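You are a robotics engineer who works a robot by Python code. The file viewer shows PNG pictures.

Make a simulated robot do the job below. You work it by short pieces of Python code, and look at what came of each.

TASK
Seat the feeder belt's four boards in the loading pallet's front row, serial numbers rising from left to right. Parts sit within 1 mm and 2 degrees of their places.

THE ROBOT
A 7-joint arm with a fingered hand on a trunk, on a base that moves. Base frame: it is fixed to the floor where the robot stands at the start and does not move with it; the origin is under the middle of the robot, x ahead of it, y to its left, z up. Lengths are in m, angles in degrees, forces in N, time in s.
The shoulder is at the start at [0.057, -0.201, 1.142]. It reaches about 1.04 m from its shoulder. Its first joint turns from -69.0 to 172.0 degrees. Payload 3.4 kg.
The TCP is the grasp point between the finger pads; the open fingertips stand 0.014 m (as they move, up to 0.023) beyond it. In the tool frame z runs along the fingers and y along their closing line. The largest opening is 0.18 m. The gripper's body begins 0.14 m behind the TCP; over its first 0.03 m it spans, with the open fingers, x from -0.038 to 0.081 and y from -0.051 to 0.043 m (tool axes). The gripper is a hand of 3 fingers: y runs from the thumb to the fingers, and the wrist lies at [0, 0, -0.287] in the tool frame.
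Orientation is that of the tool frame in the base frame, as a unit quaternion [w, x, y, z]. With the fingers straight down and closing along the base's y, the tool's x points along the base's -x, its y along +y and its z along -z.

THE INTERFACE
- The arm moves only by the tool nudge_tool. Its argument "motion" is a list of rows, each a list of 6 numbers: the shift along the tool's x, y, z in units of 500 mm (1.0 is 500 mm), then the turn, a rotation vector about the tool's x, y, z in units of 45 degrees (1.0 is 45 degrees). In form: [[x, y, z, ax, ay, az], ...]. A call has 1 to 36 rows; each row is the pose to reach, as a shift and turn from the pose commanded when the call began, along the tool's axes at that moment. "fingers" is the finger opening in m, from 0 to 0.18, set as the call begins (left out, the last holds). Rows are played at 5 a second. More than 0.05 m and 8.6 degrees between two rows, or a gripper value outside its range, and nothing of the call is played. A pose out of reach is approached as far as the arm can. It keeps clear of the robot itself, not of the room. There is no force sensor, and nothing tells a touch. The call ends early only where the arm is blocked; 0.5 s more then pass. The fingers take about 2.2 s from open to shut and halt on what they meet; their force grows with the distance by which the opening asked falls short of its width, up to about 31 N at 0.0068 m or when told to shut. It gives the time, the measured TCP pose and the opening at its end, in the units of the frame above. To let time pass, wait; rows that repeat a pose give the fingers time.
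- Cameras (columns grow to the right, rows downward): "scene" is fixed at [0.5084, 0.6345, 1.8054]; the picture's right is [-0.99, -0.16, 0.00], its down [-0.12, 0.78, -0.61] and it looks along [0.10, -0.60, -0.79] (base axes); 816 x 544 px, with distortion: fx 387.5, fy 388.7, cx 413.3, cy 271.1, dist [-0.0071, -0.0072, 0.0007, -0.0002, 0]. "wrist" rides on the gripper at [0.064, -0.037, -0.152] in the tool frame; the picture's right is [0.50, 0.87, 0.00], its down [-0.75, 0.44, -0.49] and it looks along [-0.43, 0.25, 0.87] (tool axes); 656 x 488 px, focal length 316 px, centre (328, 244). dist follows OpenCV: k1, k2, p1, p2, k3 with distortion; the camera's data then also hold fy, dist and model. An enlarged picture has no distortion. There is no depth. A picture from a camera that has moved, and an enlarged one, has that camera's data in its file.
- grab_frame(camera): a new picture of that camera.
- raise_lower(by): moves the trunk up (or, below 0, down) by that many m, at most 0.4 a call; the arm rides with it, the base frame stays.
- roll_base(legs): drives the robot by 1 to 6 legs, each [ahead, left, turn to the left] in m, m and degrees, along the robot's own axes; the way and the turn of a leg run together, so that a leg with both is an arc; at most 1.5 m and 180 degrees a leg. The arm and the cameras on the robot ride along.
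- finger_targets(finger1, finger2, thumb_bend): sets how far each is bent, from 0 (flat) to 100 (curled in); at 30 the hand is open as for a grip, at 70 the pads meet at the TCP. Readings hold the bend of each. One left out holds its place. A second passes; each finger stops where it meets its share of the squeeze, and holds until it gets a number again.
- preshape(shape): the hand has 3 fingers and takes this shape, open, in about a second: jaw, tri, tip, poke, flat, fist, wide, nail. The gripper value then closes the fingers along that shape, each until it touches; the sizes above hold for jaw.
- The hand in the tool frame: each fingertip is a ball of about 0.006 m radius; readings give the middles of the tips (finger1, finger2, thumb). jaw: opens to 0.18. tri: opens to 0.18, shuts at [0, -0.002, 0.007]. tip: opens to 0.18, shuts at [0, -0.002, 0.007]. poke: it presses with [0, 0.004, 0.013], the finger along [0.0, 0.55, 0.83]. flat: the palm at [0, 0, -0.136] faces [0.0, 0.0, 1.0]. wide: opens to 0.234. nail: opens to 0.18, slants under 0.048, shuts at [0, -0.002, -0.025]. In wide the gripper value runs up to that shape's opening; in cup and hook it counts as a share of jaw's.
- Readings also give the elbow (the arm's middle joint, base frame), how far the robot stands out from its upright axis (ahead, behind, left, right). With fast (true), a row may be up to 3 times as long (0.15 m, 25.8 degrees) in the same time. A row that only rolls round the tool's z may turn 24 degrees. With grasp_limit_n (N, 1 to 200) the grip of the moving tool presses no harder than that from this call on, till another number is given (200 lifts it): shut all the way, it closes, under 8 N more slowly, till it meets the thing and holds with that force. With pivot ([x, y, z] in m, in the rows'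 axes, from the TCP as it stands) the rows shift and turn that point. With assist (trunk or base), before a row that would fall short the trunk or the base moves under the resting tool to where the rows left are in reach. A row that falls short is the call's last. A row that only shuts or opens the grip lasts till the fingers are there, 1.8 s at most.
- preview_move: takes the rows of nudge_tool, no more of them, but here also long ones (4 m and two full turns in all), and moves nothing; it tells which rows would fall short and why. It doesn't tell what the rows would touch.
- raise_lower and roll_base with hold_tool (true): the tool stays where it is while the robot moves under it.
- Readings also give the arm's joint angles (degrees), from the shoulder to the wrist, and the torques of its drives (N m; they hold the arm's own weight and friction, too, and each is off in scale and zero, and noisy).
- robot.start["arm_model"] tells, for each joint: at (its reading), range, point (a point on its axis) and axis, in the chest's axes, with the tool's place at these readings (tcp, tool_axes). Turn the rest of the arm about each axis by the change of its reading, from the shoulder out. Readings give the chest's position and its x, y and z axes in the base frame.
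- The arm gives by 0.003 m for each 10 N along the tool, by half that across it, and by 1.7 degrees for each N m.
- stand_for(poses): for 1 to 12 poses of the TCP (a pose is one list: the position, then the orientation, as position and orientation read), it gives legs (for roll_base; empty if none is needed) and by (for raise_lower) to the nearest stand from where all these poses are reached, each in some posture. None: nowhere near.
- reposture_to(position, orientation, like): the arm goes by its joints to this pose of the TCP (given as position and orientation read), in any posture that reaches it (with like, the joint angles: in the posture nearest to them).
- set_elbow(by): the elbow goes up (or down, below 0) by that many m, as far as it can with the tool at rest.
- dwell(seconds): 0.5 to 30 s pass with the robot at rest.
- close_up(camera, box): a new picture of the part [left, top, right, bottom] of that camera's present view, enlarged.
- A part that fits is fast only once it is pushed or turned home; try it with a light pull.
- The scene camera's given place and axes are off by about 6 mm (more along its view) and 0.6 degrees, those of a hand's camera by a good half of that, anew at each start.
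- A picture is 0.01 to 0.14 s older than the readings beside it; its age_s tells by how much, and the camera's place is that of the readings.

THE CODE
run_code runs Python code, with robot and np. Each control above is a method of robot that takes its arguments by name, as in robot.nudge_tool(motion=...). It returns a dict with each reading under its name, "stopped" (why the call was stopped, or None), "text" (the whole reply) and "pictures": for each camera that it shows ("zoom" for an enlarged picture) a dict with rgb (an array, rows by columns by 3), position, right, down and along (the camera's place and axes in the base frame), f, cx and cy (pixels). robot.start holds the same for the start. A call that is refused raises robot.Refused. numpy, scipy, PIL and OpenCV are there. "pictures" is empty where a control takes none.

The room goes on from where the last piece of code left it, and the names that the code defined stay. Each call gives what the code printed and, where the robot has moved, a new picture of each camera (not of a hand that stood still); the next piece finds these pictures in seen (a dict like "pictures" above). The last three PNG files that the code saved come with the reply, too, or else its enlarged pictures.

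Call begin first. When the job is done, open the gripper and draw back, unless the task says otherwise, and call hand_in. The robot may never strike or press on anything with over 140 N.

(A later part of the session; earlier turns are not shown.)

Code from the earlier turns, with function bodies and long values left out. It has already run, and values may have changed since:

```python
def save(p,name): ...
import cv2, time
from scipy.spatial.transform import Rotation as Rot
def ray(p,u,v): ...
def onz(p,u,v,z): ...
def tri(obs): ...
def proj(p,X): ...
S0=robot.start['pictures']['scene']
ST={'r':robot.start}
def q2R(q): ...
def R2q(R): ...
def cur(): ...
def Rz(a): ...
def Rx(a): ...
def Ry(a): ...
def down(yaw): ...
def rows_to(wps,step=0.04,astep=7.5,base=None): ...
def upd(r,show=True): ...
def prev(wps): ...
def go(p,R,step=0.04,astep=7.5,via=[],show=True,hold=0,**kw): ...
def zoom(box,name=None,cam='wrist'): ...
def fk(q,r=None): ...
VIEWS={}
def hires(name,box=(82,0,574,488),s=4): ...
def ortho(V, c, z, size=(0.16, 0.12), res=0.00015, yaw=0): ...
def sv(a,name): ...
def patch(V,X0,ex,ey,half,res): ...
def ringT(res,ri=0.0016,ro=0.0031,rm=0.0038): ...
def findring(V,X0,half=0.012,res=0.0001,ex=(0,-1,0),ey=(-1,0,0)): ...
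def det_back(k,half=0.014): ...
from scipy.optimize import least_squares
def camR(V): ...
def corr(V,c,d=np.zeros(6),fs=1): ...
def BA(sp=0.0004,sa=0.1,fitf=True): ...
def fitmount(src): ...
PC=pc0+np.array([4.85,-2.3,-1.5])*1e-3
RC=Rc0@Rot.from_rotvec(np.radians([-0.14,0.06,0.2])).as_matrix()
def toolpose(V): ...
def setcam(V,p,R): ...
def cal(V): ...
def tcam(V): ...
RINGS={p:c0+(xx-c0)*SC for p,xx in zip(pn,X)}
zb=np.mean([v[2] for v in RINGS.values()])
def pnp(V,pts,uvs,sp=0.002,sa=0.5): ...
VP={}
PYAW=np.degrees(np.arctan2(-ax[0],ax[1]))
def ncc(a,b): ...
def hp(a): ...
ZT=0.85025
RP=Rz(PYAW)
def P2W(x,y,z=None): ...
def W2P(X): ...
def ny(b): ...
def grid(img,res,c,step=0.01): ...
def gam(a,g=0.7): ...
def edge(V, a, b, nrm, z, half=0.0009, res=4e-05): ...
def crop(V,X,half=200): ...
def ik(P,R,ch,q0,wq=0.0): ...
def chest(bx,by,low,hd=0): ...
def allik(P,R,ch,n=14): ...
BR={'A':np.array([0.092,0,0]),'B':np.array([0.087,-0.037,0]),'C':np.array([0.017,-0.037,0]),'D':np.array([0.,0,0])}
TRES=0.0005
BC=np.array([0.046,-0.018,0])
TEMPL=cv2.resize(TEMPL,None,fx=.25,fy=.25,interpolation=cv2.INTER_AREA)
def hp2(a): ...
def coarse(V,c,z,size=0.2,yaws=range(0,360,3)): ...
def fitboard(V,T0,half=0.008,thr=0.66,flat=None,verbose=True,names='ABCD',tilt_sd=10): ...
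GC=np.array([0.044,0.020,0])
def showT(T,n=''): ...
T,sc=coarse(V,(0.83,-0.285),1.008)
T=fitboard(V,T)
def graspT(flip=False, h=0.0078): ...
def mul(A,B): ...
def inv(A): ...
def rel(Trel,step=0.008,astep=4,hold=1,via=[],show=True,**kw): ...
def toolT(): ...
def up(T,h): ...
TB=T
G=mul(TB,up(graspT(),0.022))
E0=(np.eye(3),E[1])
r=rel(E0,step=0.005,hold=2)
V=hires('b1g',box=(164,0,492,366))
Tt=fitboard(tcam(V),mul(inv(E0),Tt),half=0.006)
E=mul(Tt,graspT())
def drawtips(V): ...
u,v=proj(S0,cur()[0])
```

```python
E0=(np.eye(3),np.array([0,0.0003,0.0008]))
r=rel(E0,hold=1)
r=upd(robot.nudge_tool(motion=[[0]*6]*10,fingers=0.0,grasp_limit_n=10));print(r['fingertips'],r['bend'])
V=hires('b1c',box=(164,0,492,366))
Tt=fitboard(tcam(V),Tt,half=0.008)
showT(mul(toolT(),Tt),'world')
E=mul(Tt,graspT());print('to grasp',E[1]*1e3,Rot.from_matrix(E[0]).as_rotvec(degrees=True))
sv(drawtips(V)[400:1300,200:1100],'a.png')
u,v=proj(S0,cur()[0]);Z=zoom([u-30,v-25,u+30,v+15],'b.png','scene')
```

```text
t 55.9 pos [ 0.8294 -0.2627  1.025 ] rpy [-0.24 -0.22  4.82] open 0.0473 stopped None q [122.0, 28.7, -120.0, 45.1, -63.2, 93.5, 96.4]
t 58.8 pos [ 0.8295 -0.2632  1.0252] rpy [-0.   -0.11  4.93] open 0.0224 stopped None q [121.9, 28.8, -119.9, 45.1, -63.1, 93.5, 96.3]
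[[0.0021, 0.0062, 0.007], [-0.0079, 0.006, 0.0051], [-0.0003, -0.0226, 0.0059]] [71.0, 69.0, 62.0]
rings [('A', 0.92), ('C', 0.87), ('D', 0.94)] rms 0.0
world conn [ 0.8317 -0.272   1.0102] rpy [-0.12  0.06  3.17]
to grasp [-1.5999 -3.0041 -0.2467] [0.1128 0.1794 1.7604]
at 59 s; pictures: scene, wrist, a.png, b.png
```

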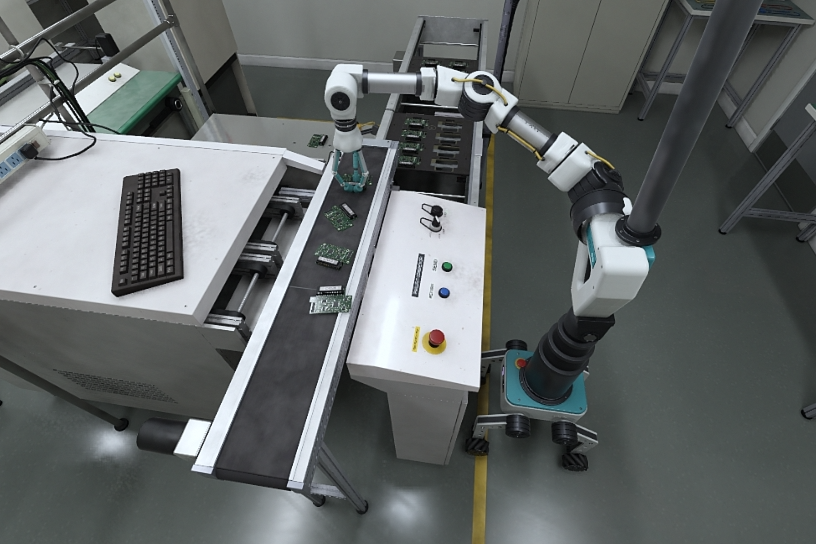

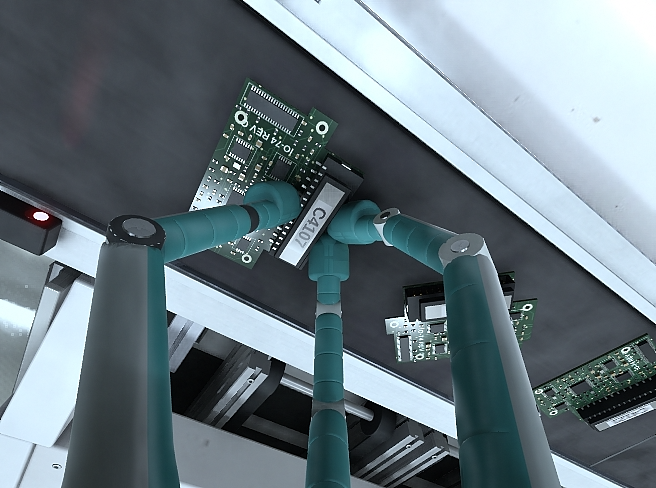

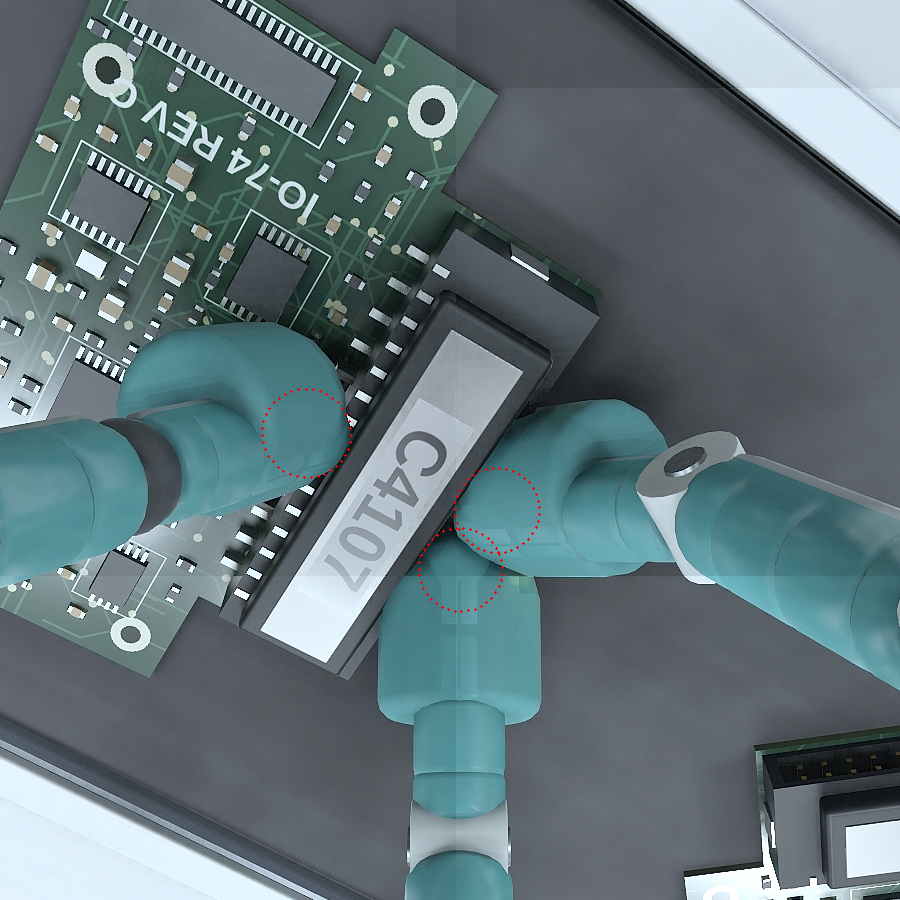

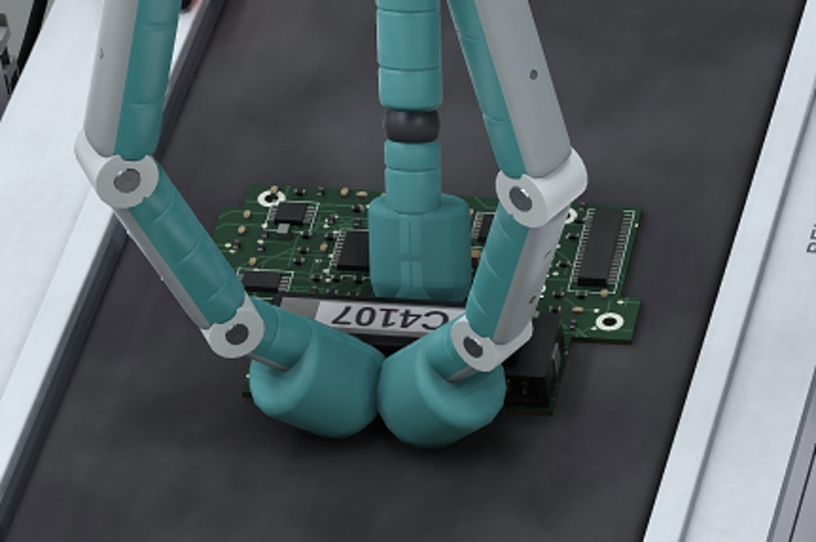

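```python
def graspT(flip=False,h=0.0085):
    if not flip: return down(0),np.array([0.045,0.020+0.0047,h+0.0075])
    return down(180),np.array([0.045,0.020-0.0047,h+0.0075])
def look(name,T0,box=(164,0,492,366),half=0.008,**kw):
    V=hires(name,box=box);Tt=fitboard(tcam(V),T0,half=half,**kw)
    E=mul(Tt,graspT());print(name,'to grasp',(E[1]*1e3).round(2),Rot.from_matrix(E[0]).as_rotvec(degrees=True).round(2),'tips',V['r']['fingertips'])
    return V,Tt,E
E=mul(Tt,graspT());print(E[1]*1e3)
r=upd(robot.nudge_tool(motion=[[0]*6]*6,fingers=0.04,grasp_limit_n=12))
V,Tt,E=look('b1o',Tt)
r=rel((Rz(Rot.from_matrix(E[0]).as_rotvec(degrees=True)[2]),E[1]),hold=2)
V,Tt,E=look('b1o2',mul(inv(E),Tt))
r=upd(robot.nudge_tool(motion=[[0]*6]*6,fingers=0.020));print(r['bend'])
V,Tt,E=look('b1c2',Tt)
sv(drawtips(V)[400:1300,200:1100],'a.png')
u,v=proj(S0,cur()[0]);Z=zoom([u-30,v-25,u+30,v+15],'b.png','scene')
```

```text
[-2.5648 -4.2329 -0.946 ]
t 61.5 pos [ 0.8311 -0.2643  1.0254] rpy [-0.24 -0.22  4.82] open 0.0489 stopped None q [121.9, 28.7, -120.0, 45.0, -63.2, 93.5, 96.4]
rings [('A', 0.93), ('C', 0.86), ('D', 0.91)] rms 0.0
b1o to grasp [-2.44 -3.28  1.07] [ 0.92 -0.14  1.7 ] tips [[0.0225, 0.0133, 0.0068], [-0.0213, 0.0128, 0.0072], [-0.0004, -0.0352, 0.0068]]
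t 65.5 pos [ 0.832  -0.2677  1.0256] rpy [-0.46 -0.22  3.32] open 0.046 stopped None q [121.7, 28.4, -120.1, 43.9, -63.2, 93.7, 97.2]
rings [('A', 0.93), ('C', 0.87), ('D', 0.95)] rms 0.0
b1o2 to grasp [-0.54 -1.91 -0.35] [-0.3   0.22  0.19] tips [[0.0225, 0.0133, 0.0068], [-0.0213, 0.0128, 0.0072], [0.0007, -0.0331, 0.0069]]
t 67.8 pos [ 0.8316 -0.2654  1.0247] rpy [-0.24 -0.22  3.44] open 0.026 stopped None q [121.7, 28.4, -120.1, 44.0, -63.1, 93.6, 97.2]
[68.0, 68.0, 63.0]
rings [('A', 0.93), ('C', 0.88), ('D', 0.94)] rms 0.0
b1c2 to grasp [-0.28 -1.79 -1.15] [-0.17  0.21  0.23] tips [[0.009, 0.0081, 0.006], [-0.0092, 0.0079, 0.005], [0.0011, -0.02, 0.0054]]
at 68 s; pictures: scene, wrist, a.png, b.png
```

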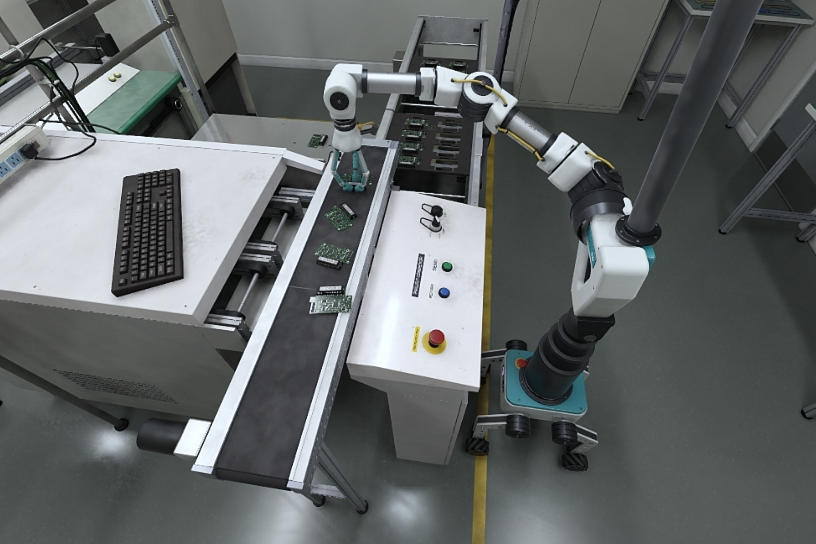

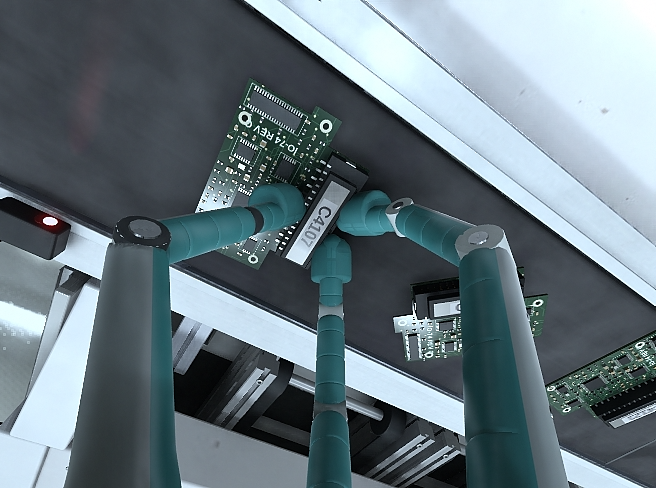

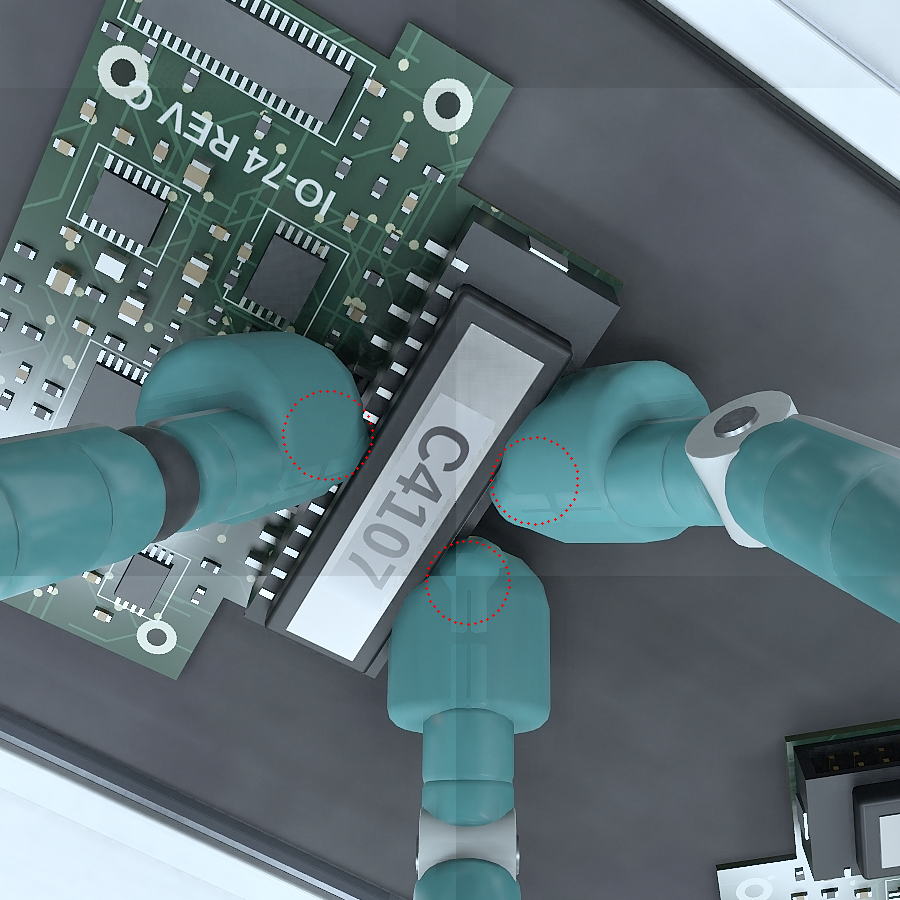

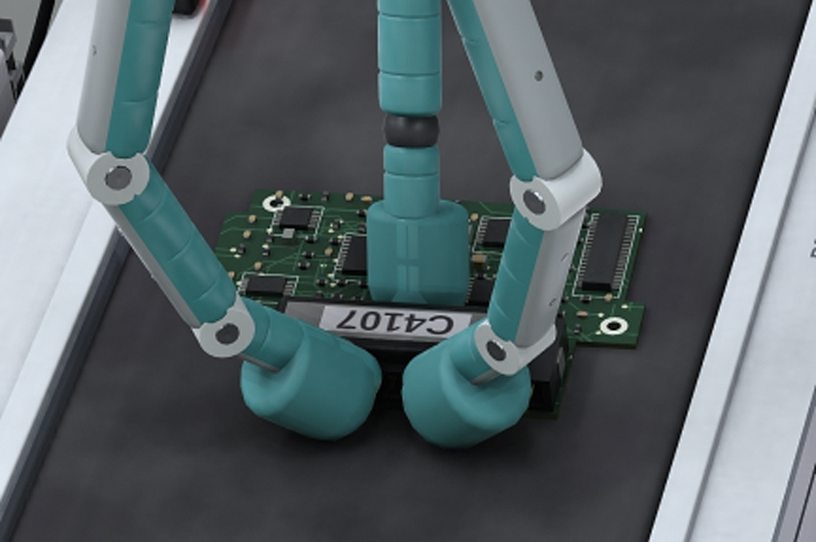

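```python
V=cal(VIEWS['b1']);T14,sc=coarse(V,(0.84,-0.12),1.0102);T14=fitboard(V,T14);showT(T14,'4114')
def relcheck(name,Tguess=None,Tref=None):
    V=VIEWS[name];W=cal(V);p,R=toolpose(V)
    Tw=fitboard(W,Tguess,half=0.009,verbose=False)
    out=[]
    for n in 'ACD':
        uv,sc,_,_=findring(W,Tref[0]@BR[n]+Tref[1],half=0.007)
        if sc>0.7:
            o,d=ray(W,*uv);Ti=inv(Tw);o=Ti[0]@o+Ti[1];d=Ti[0]@d;out.append((n,((o-d*o[2]/d[2])[:2]*1e3).round(2)))
    showT(Tw,name);print('    ',out,V['r']['joint torques'])
for k in ['b1','b1h','b1g','b1c','b1o','b1o2','b1c2']: relcheck(k,TB,T14)
sv(np.hstack([drawtips(VIEWS[k])[500:1200,200:1000] for k in ['b1o','b1o2']]),'a.png')
```

```text
rings [('A', 0.91), ('B', 0.8), ('C', 0.84), ('D', 0.77)] rms 0.021
4114 conn [ 0.8257 -0.16    1.0102] rpy [ -0.15   0.01 134.76]
b1 conn [ 0.8307 -0.2701  1.0102] rpy [-0.02 -0.1   4.86]
     [('A', array([ 32.95, 179.91])), ('C', array([109.47, 146.04])), ('D', array([ 91.93, 109.21]))] [25.18, -7.37, 8.27, -3.59, 0.58, -0.03, 0.11]
b1h conn [ 0.8302 -0.2705  1.01  ] rpy [-0.11  0.11  4.77]
     [('C', array([109.54, 146.14])), ('D', array([ 92.03, 109.3 ]))] [27.46, -5.36, 7.76, -4.11, 0.6, 0.05, 0.09]
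b1g conn [ 0.8302 -0.2686  1.0094] rpy [-0.24  0.1   4.78]
     [('C', array([109.67, 146.24])), ('D', array([ 92.09, 109.33]))] [25.62, -5.33, 6.82, -3.59, 0.58, 0.08, 0.08]
b1c conn [ 0.8316 -0.272   1.0103] rpy [-0.12  0.06  3.2 ]
     [('C', array([104.49, 151.01])), ('D', array([ 88.  , 113.55]))] [26.11, -4.88, 7.07, -3.71, 0.41, 0.06, 0.15]
b1o conn [ 0.8328 -0.2725  1.0086] rpy [-1.17 -0.38  3.1 ]
     [('C', array([107.24, 154.31])), ('D', array([ 89.99, 115.61]))] [24.88, -5.46, 7.54, -3.22, 0.74, 0.11, 0.13]
b1o2 conn [ 0.8324 -0.2736  1.0098] rpy [-0.16  0.01  3.14]
     [('C', array([104.35, 150.93])), ('D', array([ 87.89, 113.54]))] [23.7, -4.53, 5.87, -3.67, 0.24, -0.04, 0.1]
b1c2 conn [ 0.8318 -0.2721  1.0099] rpy [-0.08 -0.03  3.17]
     [('C', array([104.4, 151. ])), ('D', array([ 87.92, 113.58]))] [24.96, -3.9, 6.14, -3.24, 0.29, 0.06, -0.01]
at 68 s; pictures: a.png
```

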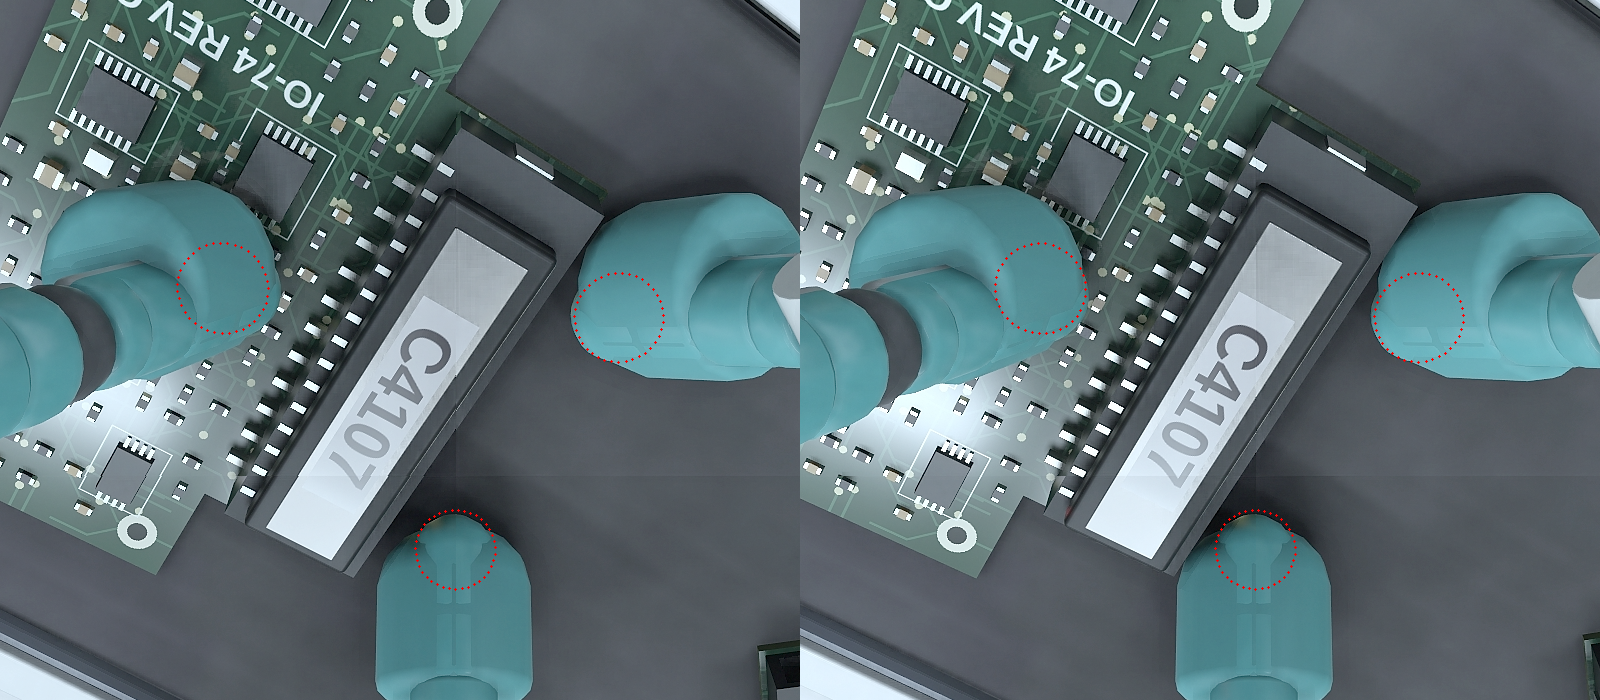

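```python
p,R=cur()
r=go(p+[0,0,0.03],R,step=0.005,hold=1)
r=go(p+[-0.02,0,0.09],down(0),step=0.015,hold=1)
upd(robot.dwell(seconds=0.6),False)
V,Tt,E=look('b1l',Tt)
u,v=proj(S0,cur()[0]);Z=zoom([u-30,v-25,u+30,v+15],'b.png','scene')
POLE=np.array([0.40,-1.025])
def poleclear(pts):
    m=9
    for a,b in zip(pts[:-1],pts[1:]):
        for s in np.linspace(0,1,12): m=min(m,np.linalg.norm((a+(b-a)*s)[:2]-POLE))
    return m
qn=np.array(r['joint angles'])
for b,by in [(0,-0.05),(0,-0.15),(0,-0.25),(1,-0.15),(2,-0.2),(2,-0.25),(3,-0.25),(3,-0.3),(3,-0.35)]:
  for low in (0,1):
    P=P2W(-0.148+0.045,ny(b)+0.026,0.865);q,e,pts=ik(P,down(0),chest(0.105,by,low),qn);print(b,by,low,P,q.round(0),round(e,1),pts[3].round(2),round(poleclear(pts),3))
```

```text
t 69.7 pos [ 0.8313 -0.268   1.0524] rpy [-0.12 -0.23  3.44] open 0.0253 stopped None q [123.1, 27.2, -119.7, 40.8, -62.8, 96.6, 95.7]
t 71.2 pos [ 0.812  -0.2647  1.1149] rpy [ 0.23 -0.34 -0.12] open 0.0256 stopped None q [127.9, 27.0, -118.7, 40.3, -62.3, 102.1, 99.4]
rings [('A', 0.85), ('C', 0.88), ('D', 0.94)] rms 0.0
b1l to grasp [-0.57 -3.7  -0.87] [-2.11 -0.03  0.8 ] tips [[0.0095, 0.0068, 0.0052], [-0.0095, 0.0058, 0.005], [-0.0003, -0.0224, 0.0063]]
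0 -0.05 0 [ 0.5798 -0.6062  0.865 ] [ 123.   85. -117.   85.  -88.   89.   89.] 0.0 [ 0.22 -0.64  1.16] 0.361
0 -0.05 1 [ 0.5798 -0.6062  0.865 ] [ 29. 113. -17.  92. -67.  85.  85.] 0.0 [ 0.22 -0.61  1.17] 0.379
0 -0.15 0 [ 0.5798 -0.6062  0.865 ] [ 123.   82. -117.   98.  -87.   87.  105.] 0.0 [ 0.25 -0.73  1.17] 0.294
0 -0.15 1 [ 0.5798 -0.6062  0.865 ] [ 141.   87. -105.  103.  -84.  107.  107.] 0.0 [ 0.27 -0.74  1.04] 0.288
0 -0.25 0 [ 0.5798 -0.6062  0.865 ] [ 121.   74. -117.  106.  -85.   84.  121.] 0.0 [ 0.29 -0.82  1.19] 0.229
0 -0.25 1 [ 0.5798 -0.6062  0.865 ] [ 143.   79. -109.  112.  -78.  102.  124.] 0.0 [ 0.31 -0.83  1.07] 0.215
1 -0.15 0 [ 0.5806 -0.698   0.865 ] [ 123.   85. -117.   86.  -87.   89.   91.] 0.0 [ 0.23 -0.74  1.16] 0.265
1 -0.15 1 [ 0.5806 -0.698   0.865 ] [ 29. 113. -16.  93. -67.  85.  86.] 0.0 [ 0.22 -0.71  1.17] 0.284
2 -0.2 0 [ 0.5814 -0.7898  0.865 ] [ 123.   85. -117.   80.  -87.   89.   84.] 0.0 [ 0.22 -0.79  1.16] 0.203
2 -0.2 1 [ 0.5814 -0.7898  0.865 ] [ 28. 113. -18.  86. -66.  85.  80.] 0.0 [ 0.23 -0.76  1.17] 0.219
2 -0.25 0 [ 0.5814 -0.7898  0.865 ] [ 123.   85. -117.   87.  -87.   89.   92.] 0.0 [ 0.23 -0.84  1.16] 0.171
2 -0.25 1 [ 0.5814 -0.7898  0.865 ] [ 28. 113. -15.  94. -67.  85.  88.] 0.0 [ 0.23 -0.81  1.17] 0.188
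3 -0.25 0 [ 0.5821 -0.8816  0.865 ] [ 122.   85. -117.   72.  -87.   89.   77.] 0.0 [ 0.23 -0.84  1.16] 0.136
3 -0.25 1 [ 0.5821 -0.8816  0.865 ] [ 26. 113. -18.  79. -65.  85.  73.] 0.0 [ 0.23 -0.81  1.17] 0.149
3 -0.3 0 [ 0.5821 -0.8816  0.865 ] [ 123.   85. -117.   81.  -87.   89.   85.] 0.0 [ 0.23 -0.89  1.16] 0.108
3 -0.3 1 [ 0.5821 -0.8816  0.865 ] [ 28. 113. -17.  87. -66.  85.  81.] 0.0 [ 0.23 -0.86  1.17] 0.123
3 -0.35 0 [ 0.5821 -0.8816  0.865 ] [ 123.   85. -117.   88.  -87.   88.   93.] 0.0 [ 0.23 -0.94  1.16] 0.079
3 -0.35 1 [ 0.5821 -0.8816  0.865 ] [ 140.   90. -102.   94.  -88.  109.   94.] 0.0 [ 0.25 -0.94  1.03] 0.071
at 72 s; pictures: scene, wrist, b.png
```

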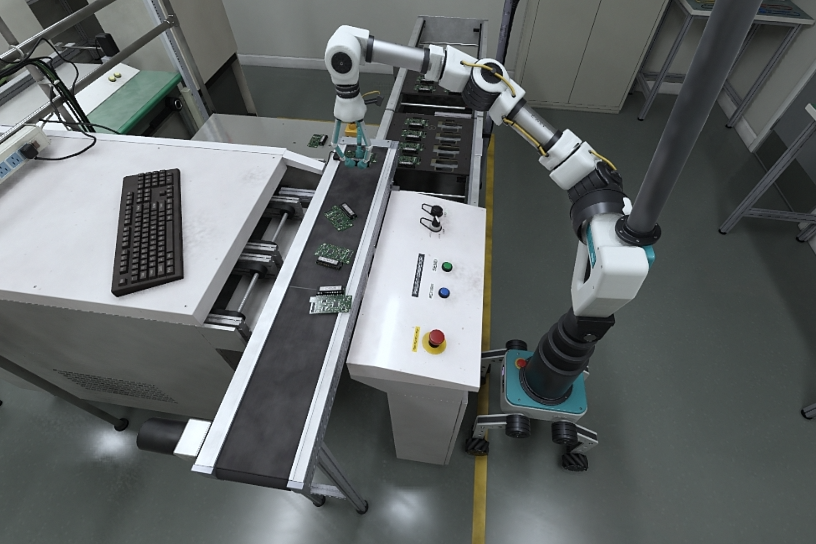

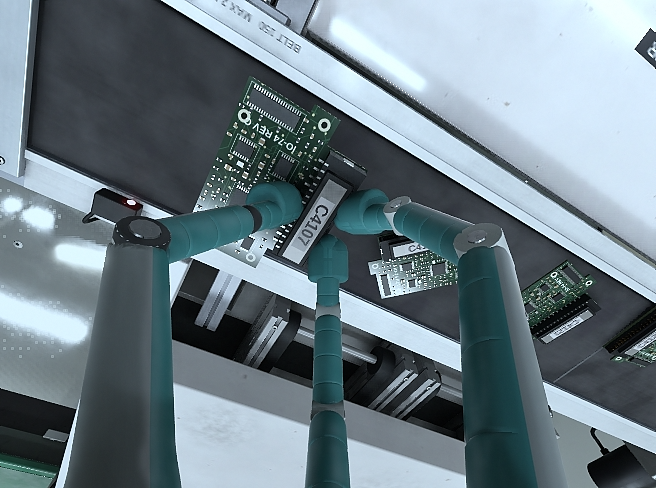

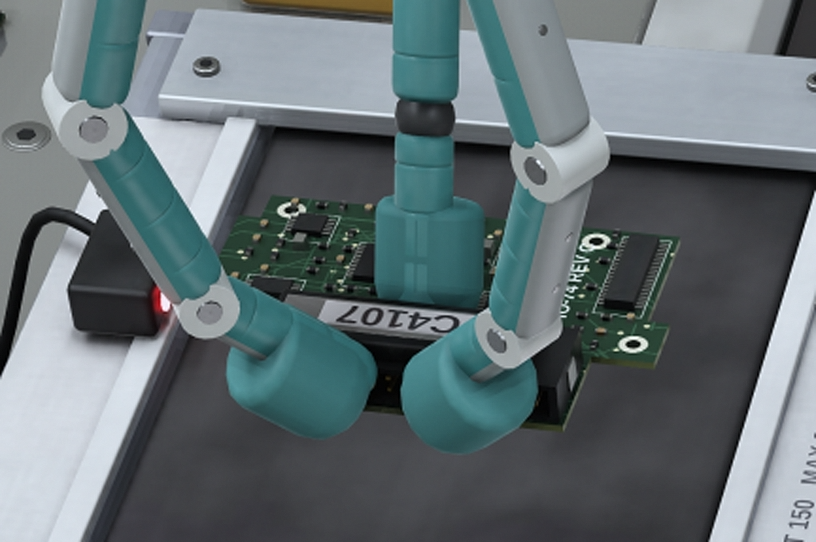

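```python
def NEST(b): return RP,P2W(-0.148+0.0001,ny(b)+0.0001,zb)
def armstat():
    r=ST['r'];pts,_=fk(r['joint angles']);print('   base',r['robot x, y, heading'],'elbow',r['elbow'],'pole clearance',round(poleclear(pts),3))
prev([([0.60,-0.42,1.11],down(0))])
r=go([0.60,-0.42,1.11],down(0),step=0.025)
r=upd(robot.roll_base(legs=[[-0.003,-0.18,0]]));armstat()
Tg=mul(up(NEST(0),0.05),inv(Tt))
prev([(Tg[1],Tg[0])])
r=go(Tg[1],Tg[0],step=0.02,hold=1);armstat()
upd(robot.dwell(seconds=0.6),False)
V,Tt,E=look('n0a',Tt,box=(82,0,574,488))
sv(gam(cv2.resize(V['rgb'],None,fx=0.6,fy=0.6,interpolation=cv2.INTER_AREA)),'a.png')
```

```text
every row is in reach
fingertips at the last pose, as now bent (base frame): [[0.591, -0.412, 1.107], [0.61, -0.413, 1.107], [0.6, -0.441, 1.105]]
t 75.3 pos [ 0.6005 -0.4194  1.11  ] rpy [ 0.11  0.11 -0.11] open 0.0256 stopped None q [148.4, 65.4, -121.1, 84.7, -72.0, 108.5, 106.5]
t 77.3 pos [ 0.5966 -0.6073  1.1092] rpy [ 0.23  0.12 -0.23] open 0.0256 stopped None q [148.4, 65.4, -121.1, 84.6, -72.1, 108.6, 106.4]
   base [0.0977, -0.1825, -0.2] elbow [0.2829, -0.7241, 1.278] pole clearance 0.297
every row is in reach
fingertips at the last pose, as now bent (base frame): [[0.571, -0.595, 0.91], [0.59, -0.594, 0.91], [0.58, -0.622, 0.909]]
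t 79.9 pos [ 0.5793 -0.6012  0.9154] rpy [-2.17  0.26  1.48] open 0.0256 stopped None q [133.3, 75.9, -123.7, 101.1, -83.7, 91.2, 111.1]
   base [0.0977, -0.1823, -0.2] elbow [0.2629, -0.7506, 1.2018] pole clearance 0.286
rings [('A', 0.89), ('C', 0.89), ('D', 0.91)] rms 0.0
n0a to grasp [-0.68 -3.8  -0.99] [-2.23  0.1   0.84] tips [[0.0097, 0.006, 0.005], [-0.0095, 0.0058, 0.005], [-0.0003, -0.0224, 0.0063]]
at 81 s; pictures: scene, wrist, a.png
```

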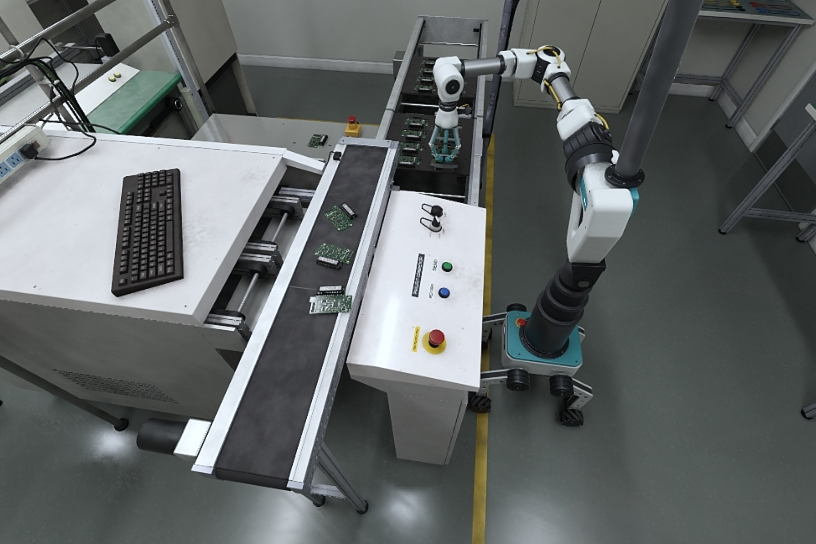

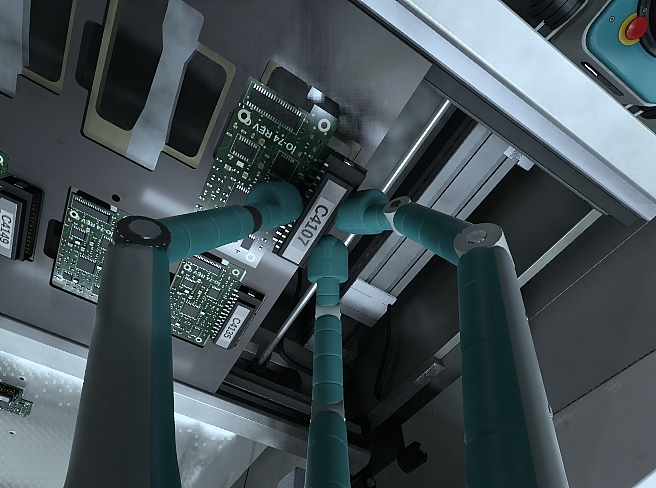

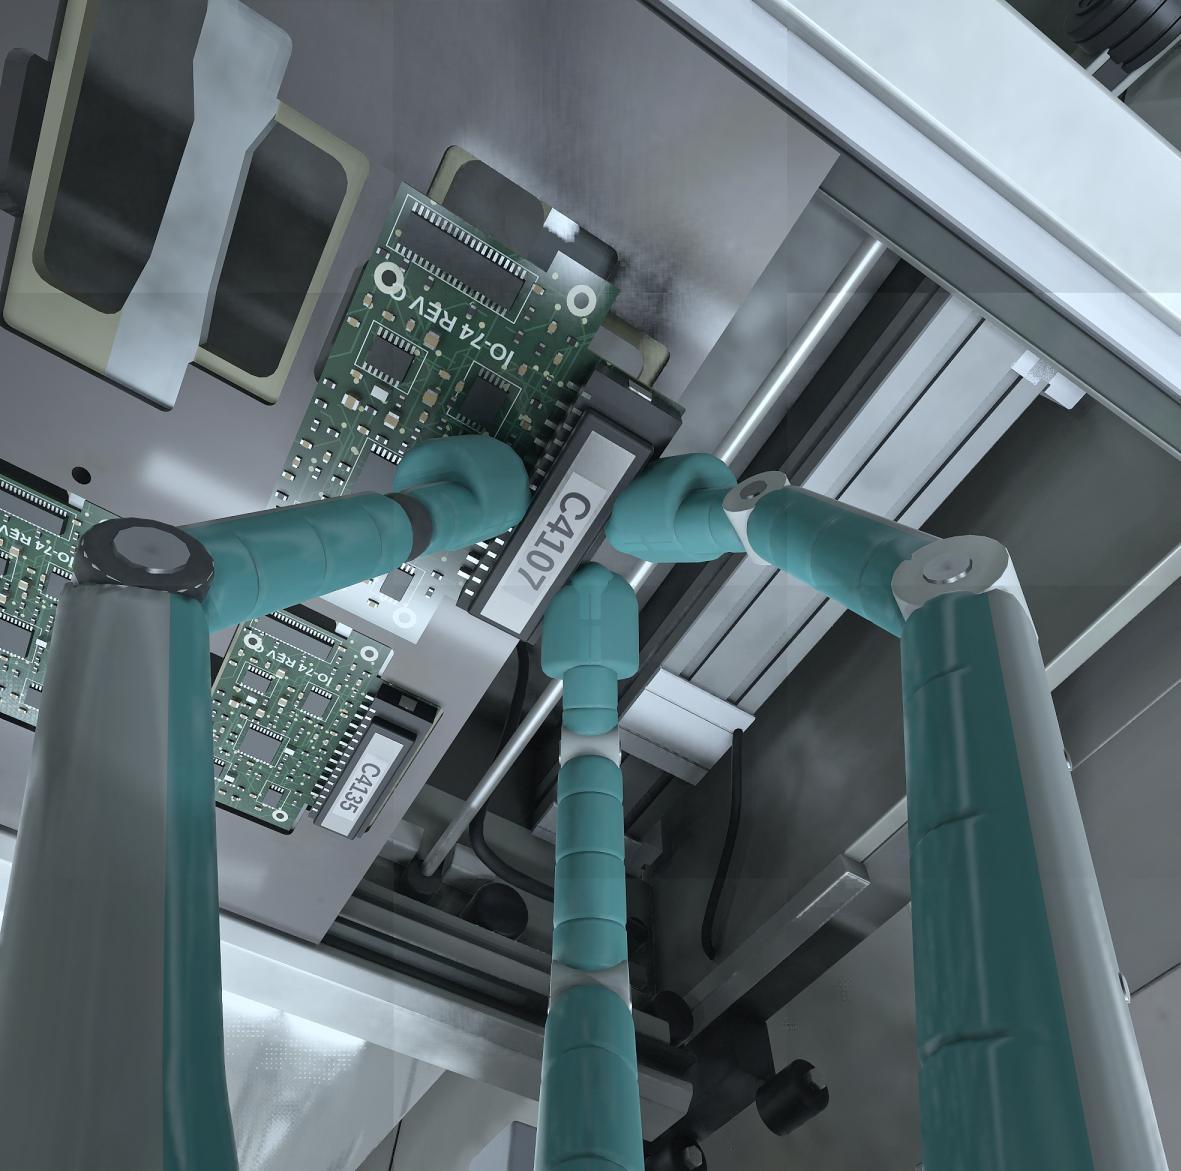

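```python
POCK=np.array([(-7.3,-43.4),(99.3,-43.4),(99.3,7.35),(81.4,7.35),(81.4,33.35),(6.7,33.35),(6.7,7.35),(-7.3,7.35)])*1e-3
EXTRA={}  # rings of boards that I have seated and measured
def localize(V,half=0.007,verbose=True):
    W=cal(V);ob=[]
    h,w=V['rgb'].shape[:2]
    for key,Xw in list(RINGS.items())+list(EXTRA.items()):
        uv=proj(W,Xw)
        if (Xw-W['position'])@W['along']<0.05 or not(0<uv[0]<w and 0<uv[1]<h): continue
        uv,sc,_,_=findring(W,Xw,half=half)
        if sc>(0.72 if key[1]=='B' else 0.8): ob.append((key,Xw,uv,sc))
    W2,y,e=pnp(W,np.array([o[1] for o in ob]),np.array([o[2] for o in ob]),sp=0.001,sa=0.25)
    if verbose: print('loc',[o[0] for o in ob],(y[:3]*1e3).round(2),np.degrees(y[3:]).round(2),'rms',round(e,3))
    return W2
def nesterr(Tw,b):
    D=mul(inv(NEST(b)),Tw);c=D[0]@BC+D[1]-BC
    return c*1e3,Rot.from_matrix(D[0]).as_euler('xyz',degrees=True)
def overlay(W,b,c=None,size=(0.11,0.14),res=0.00014,z=None):
    z=ZT if z is None else z
    c=P2W(-0.148+0.046,ny(b)-0.005)
    im=gam(ortho(W,c,z,size,res,PYAW)).copy();h,w=im.shape[:2]
    for a_,b_ in zip(POCK,np.roll(POCK,-1,0)):
        for s in np.linspace(0,1,int(np.linalg.norm(a_-b_)/0.002)+2):
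            q=a_+(b_-a_)*s-np.array([0.046,-0.005])+0.0001
            cv2.circle(im,(int(round(w/2-q[1]/res)),int(round(h/2-q[0]/res))),1,(255,0,0),-1)
    return im
def measure(name,b,Tt,box=(0,0,492,488),wait=0.6):
    if wait: upd(robot.dwell(seconds=wait),False)
    V=hires(name,box=box);W=localize(V)
    Tt=fitboard(tcam(V),Tt,half=0.007)
    Rt=camR(W)@RC.T;Ttool=(Rt,W['position']-Rt@PC)
    Tw=mul(Ttool,Tt);e,a=nesterr(Tw,b)
    print(name,'board - seat mm',e.round(2),'rpy',a.round(2),'| in hand',(mul(Tt,graspT())[1]*1e3).round(2))
    return W,Tt,Ttool
def towards(b,h,Tt,Ttool,off=(0,0),**kw):
    N=NEST(b);N=(N[0],N[1]+N[0]@np.array([off[0],off[1],h]))
    Tg=mul(N,inv(Tt));return rel(mul(inv(Ttool),Tg),**kw)
W=localize(V);Rt=camR(W)@RC.T;Ttool=(Rt,W['position']-Rt@PC);print(nesterr(mul(Ttool,Tt),0))
r=towards(0,0.012,Tt,Ttool)
W,Tt,Ttool=measure('n0b',0,Tt)
sv(overlay(W,0),'a.png')
```

```text
loc [(0, 'A'), (0, 'C'), (0, 'D')] [ 0.61  0.06 -0.39] [ 0.06 -0.06  0.03] rms 0.022
(array([ 1.1495,  2.3494, 51.3517]), array([0.1573, 0.2809, 0.1548]))
t 82.5 pos [ 0.5797 -0.6048  0.877 ] rpy [-2.41 -0.2   1.38] open 0.0256 stopped None q [133.1, 77.0, -126.7, 102.7, -85.7, 87.3, 111.7]
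loc [(0, 'A'), (0, 'D'), (1, 'A'), (1, 'C'), (1, 'D')] [ 0.49  0.4  -1.18] [ 0.02 -0.07  0.09] rms 0.025
rings [('A', 0.87), ('C', 0.87), ('D', 0.91)] rms 0.0
n0b board - seat mm [ 0.13  0.78 12.07] rpy [-0.12 -0.18  0.16] | in hand [-0.69 -3.8  -1.01]
at 83 s; pictures: scene, wrist, a.png
```

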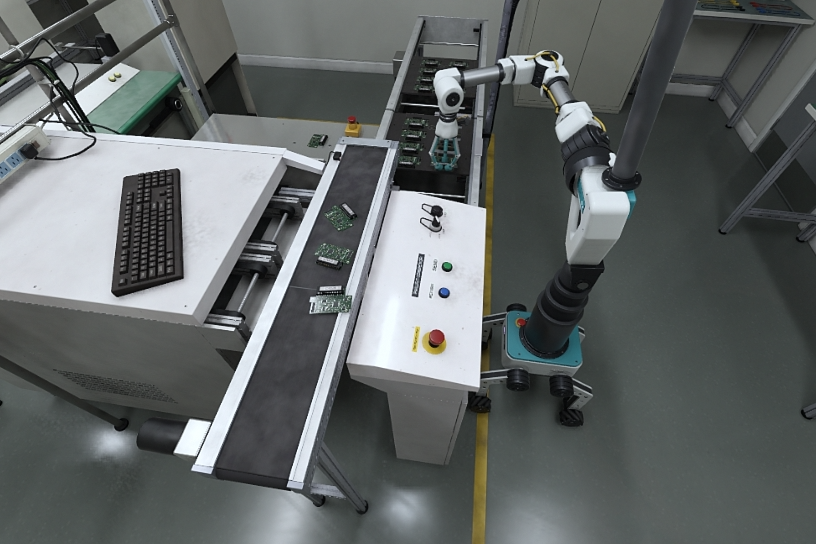

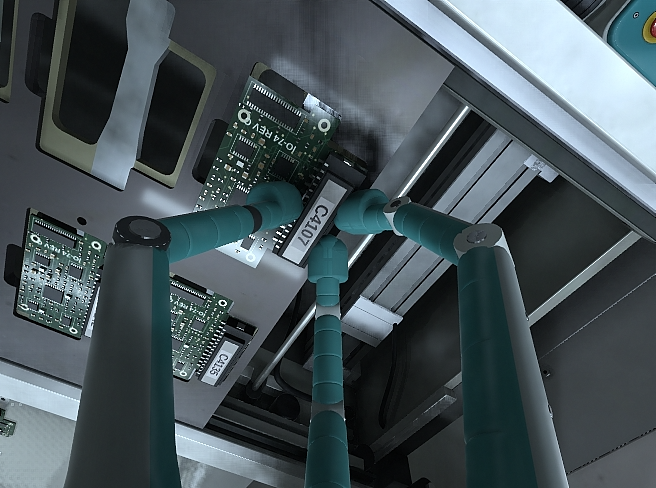

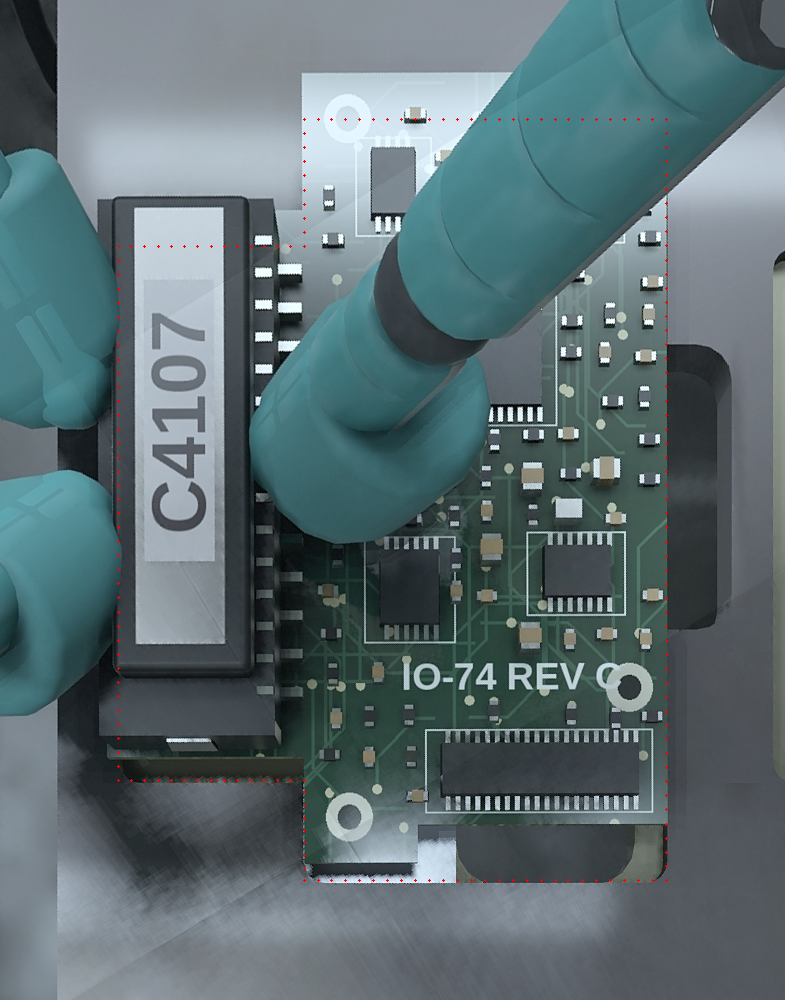

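```python
r=towards(0,0.005,Tt,Ttool,step=0.003)
W,Tt,Ttool=measure('n0c',0,Tt)
e,a=nesterr(mul(Ttool,Tt),0)
if max(abs(e[:2]))<0.7 and abs(a[2])<0.5:
    r=towards(0,0.0015,Tt,Ttool,step=0.0015)
    W,Tt,Ttool=measure('n0d',0,Tt)
sv(overlay(W,0),'a.png')
```

```text
t 84.3 pos [ 0.5784 -0.6042  0.87  ] rpy [-2.29 -0.1   0.92] open 0.0256 stopped None q [131.3, 77.3, -124.9, 102.7, -86.2, 87.3, 112.2]
loc [(0, 'A'), (0, 'D'), (1, 'A'), (1, 'C'), (1, 'D')] [ 0.62  0.44 -1.19] [ 0.07 -0.09  0.06] rms 0.027
rings [('A', 0.86), ('C', 0.87), ('D', 0.91)] rms 0.0
n0c board - seat mm [0.29 0.05 4.89] rpy [-0.02 -0.11 -0.35] | in hand [-0.69 -3.81 -1.02]
t 85.8 pos [ 0.579  -0.6037  0.865 ] rpy [-2.29  0.03  1.49] open 0.0256 stopped None q [130.9, 77.4, -124.9, 102.8, -86.3, 87.0, 111.7]
loc [(0, 'A'), (0, 'D'), (1, 'A'), (1, 'C'), (1, 'D')] [-0.06 -0.01 -0.19] [ 0.02 -0.11  0.03] rms 0.026
rings [('A', 0.84), ('C', 0.88), ('D', 0.9)] rms 0.0
n0d board - seat mm [0.16 0.64 1.8 ] rpy [-0.03 -0.08  0.15] | in hand [-0.67 -3.78 -0.98]
at 86 s; pictures: scene, wrist, a.png
```

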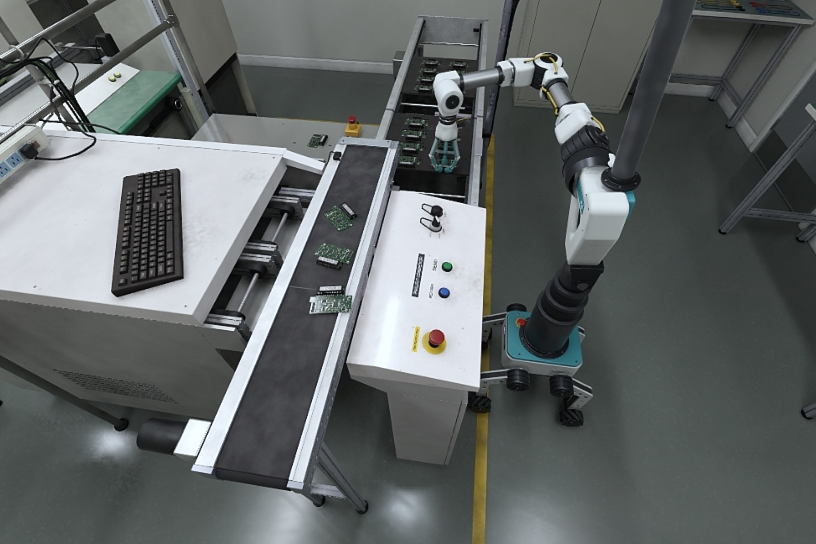

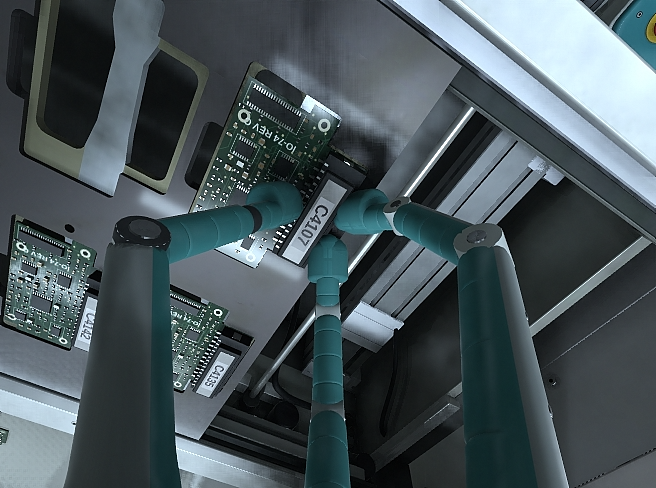

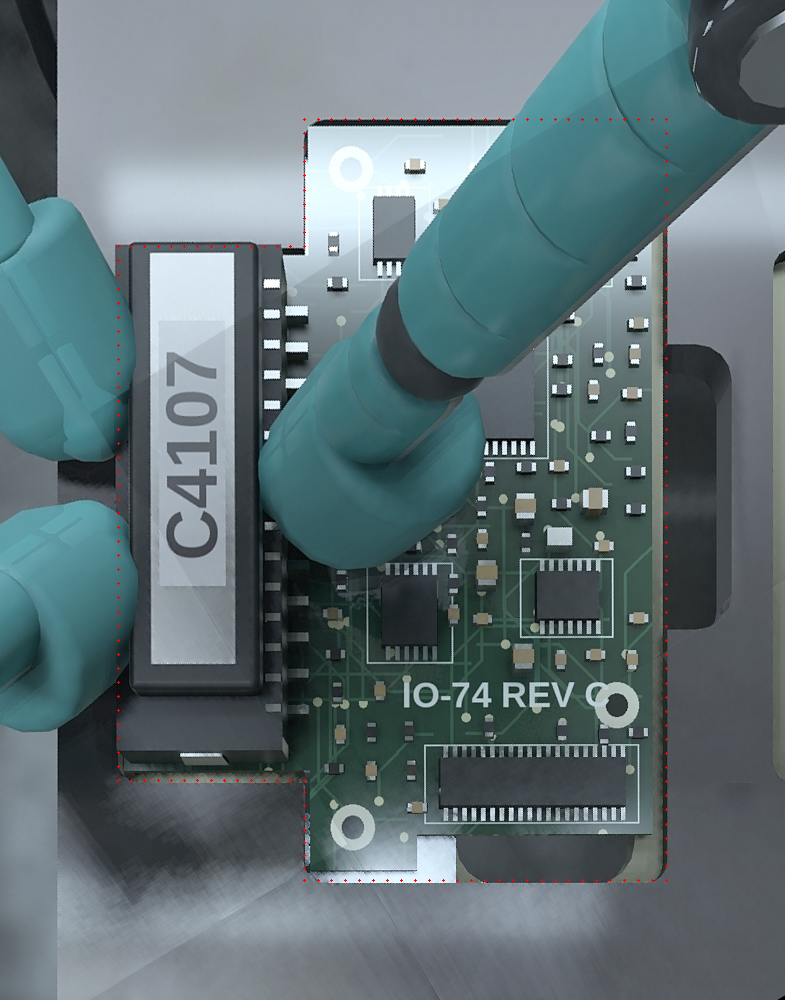

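```python
def towards(b,h,Tt,Ttool,off=(0,0),rot=True,**kw):
    N=NEST(b);N=(N[0],N[1]+N[0]@np.array([off[0],off[1],h]))
    if rot: Tg=mul(N,inv(Tt))
    else:
        Tw=mul(Ttool,Tt);Tg=(Ttool[0],Ttool[1]+(N[0]@BC+N[1])-(Tw[0]@BC+Tw[1]))
    return rel(mul(inv(Ttool),Tg),**kw)
r=towards(0,0.0007,Tt,Ttool,rot=False,step=0.0015)
W,Tt,Ttool=measure('n0e',0,Tt)
sv(overlay(W,0),'a.png')
```

```text
t 87.0 pos [ 0.5792 -0.6043  0.8652] rpy [-2.18  0.03  1.49] open 0.0256 stopped None q [130.8, 77.5, -125.0, 102.7, -86.4, 86.9, 111.5]
loc [(0, 'A'), (0, 'D'), (1, 'A'), (1, 'C'), (1, 'D')] [-0.29 -0.09 -0.47] [ 0.07 -0.14  0.01] rms 0.024
rings [('A', 0.85), ('C', 0.88), ('D', 0.91)] rms 0.0
n0e board - seat mm [ 0.15 -0.7   1.13] rpy [ 0.   -0.07  0.15] | in hand [-0.68 -3.79 -1.  ]
at 88 s; pictures: scene, wrist, a.png
```

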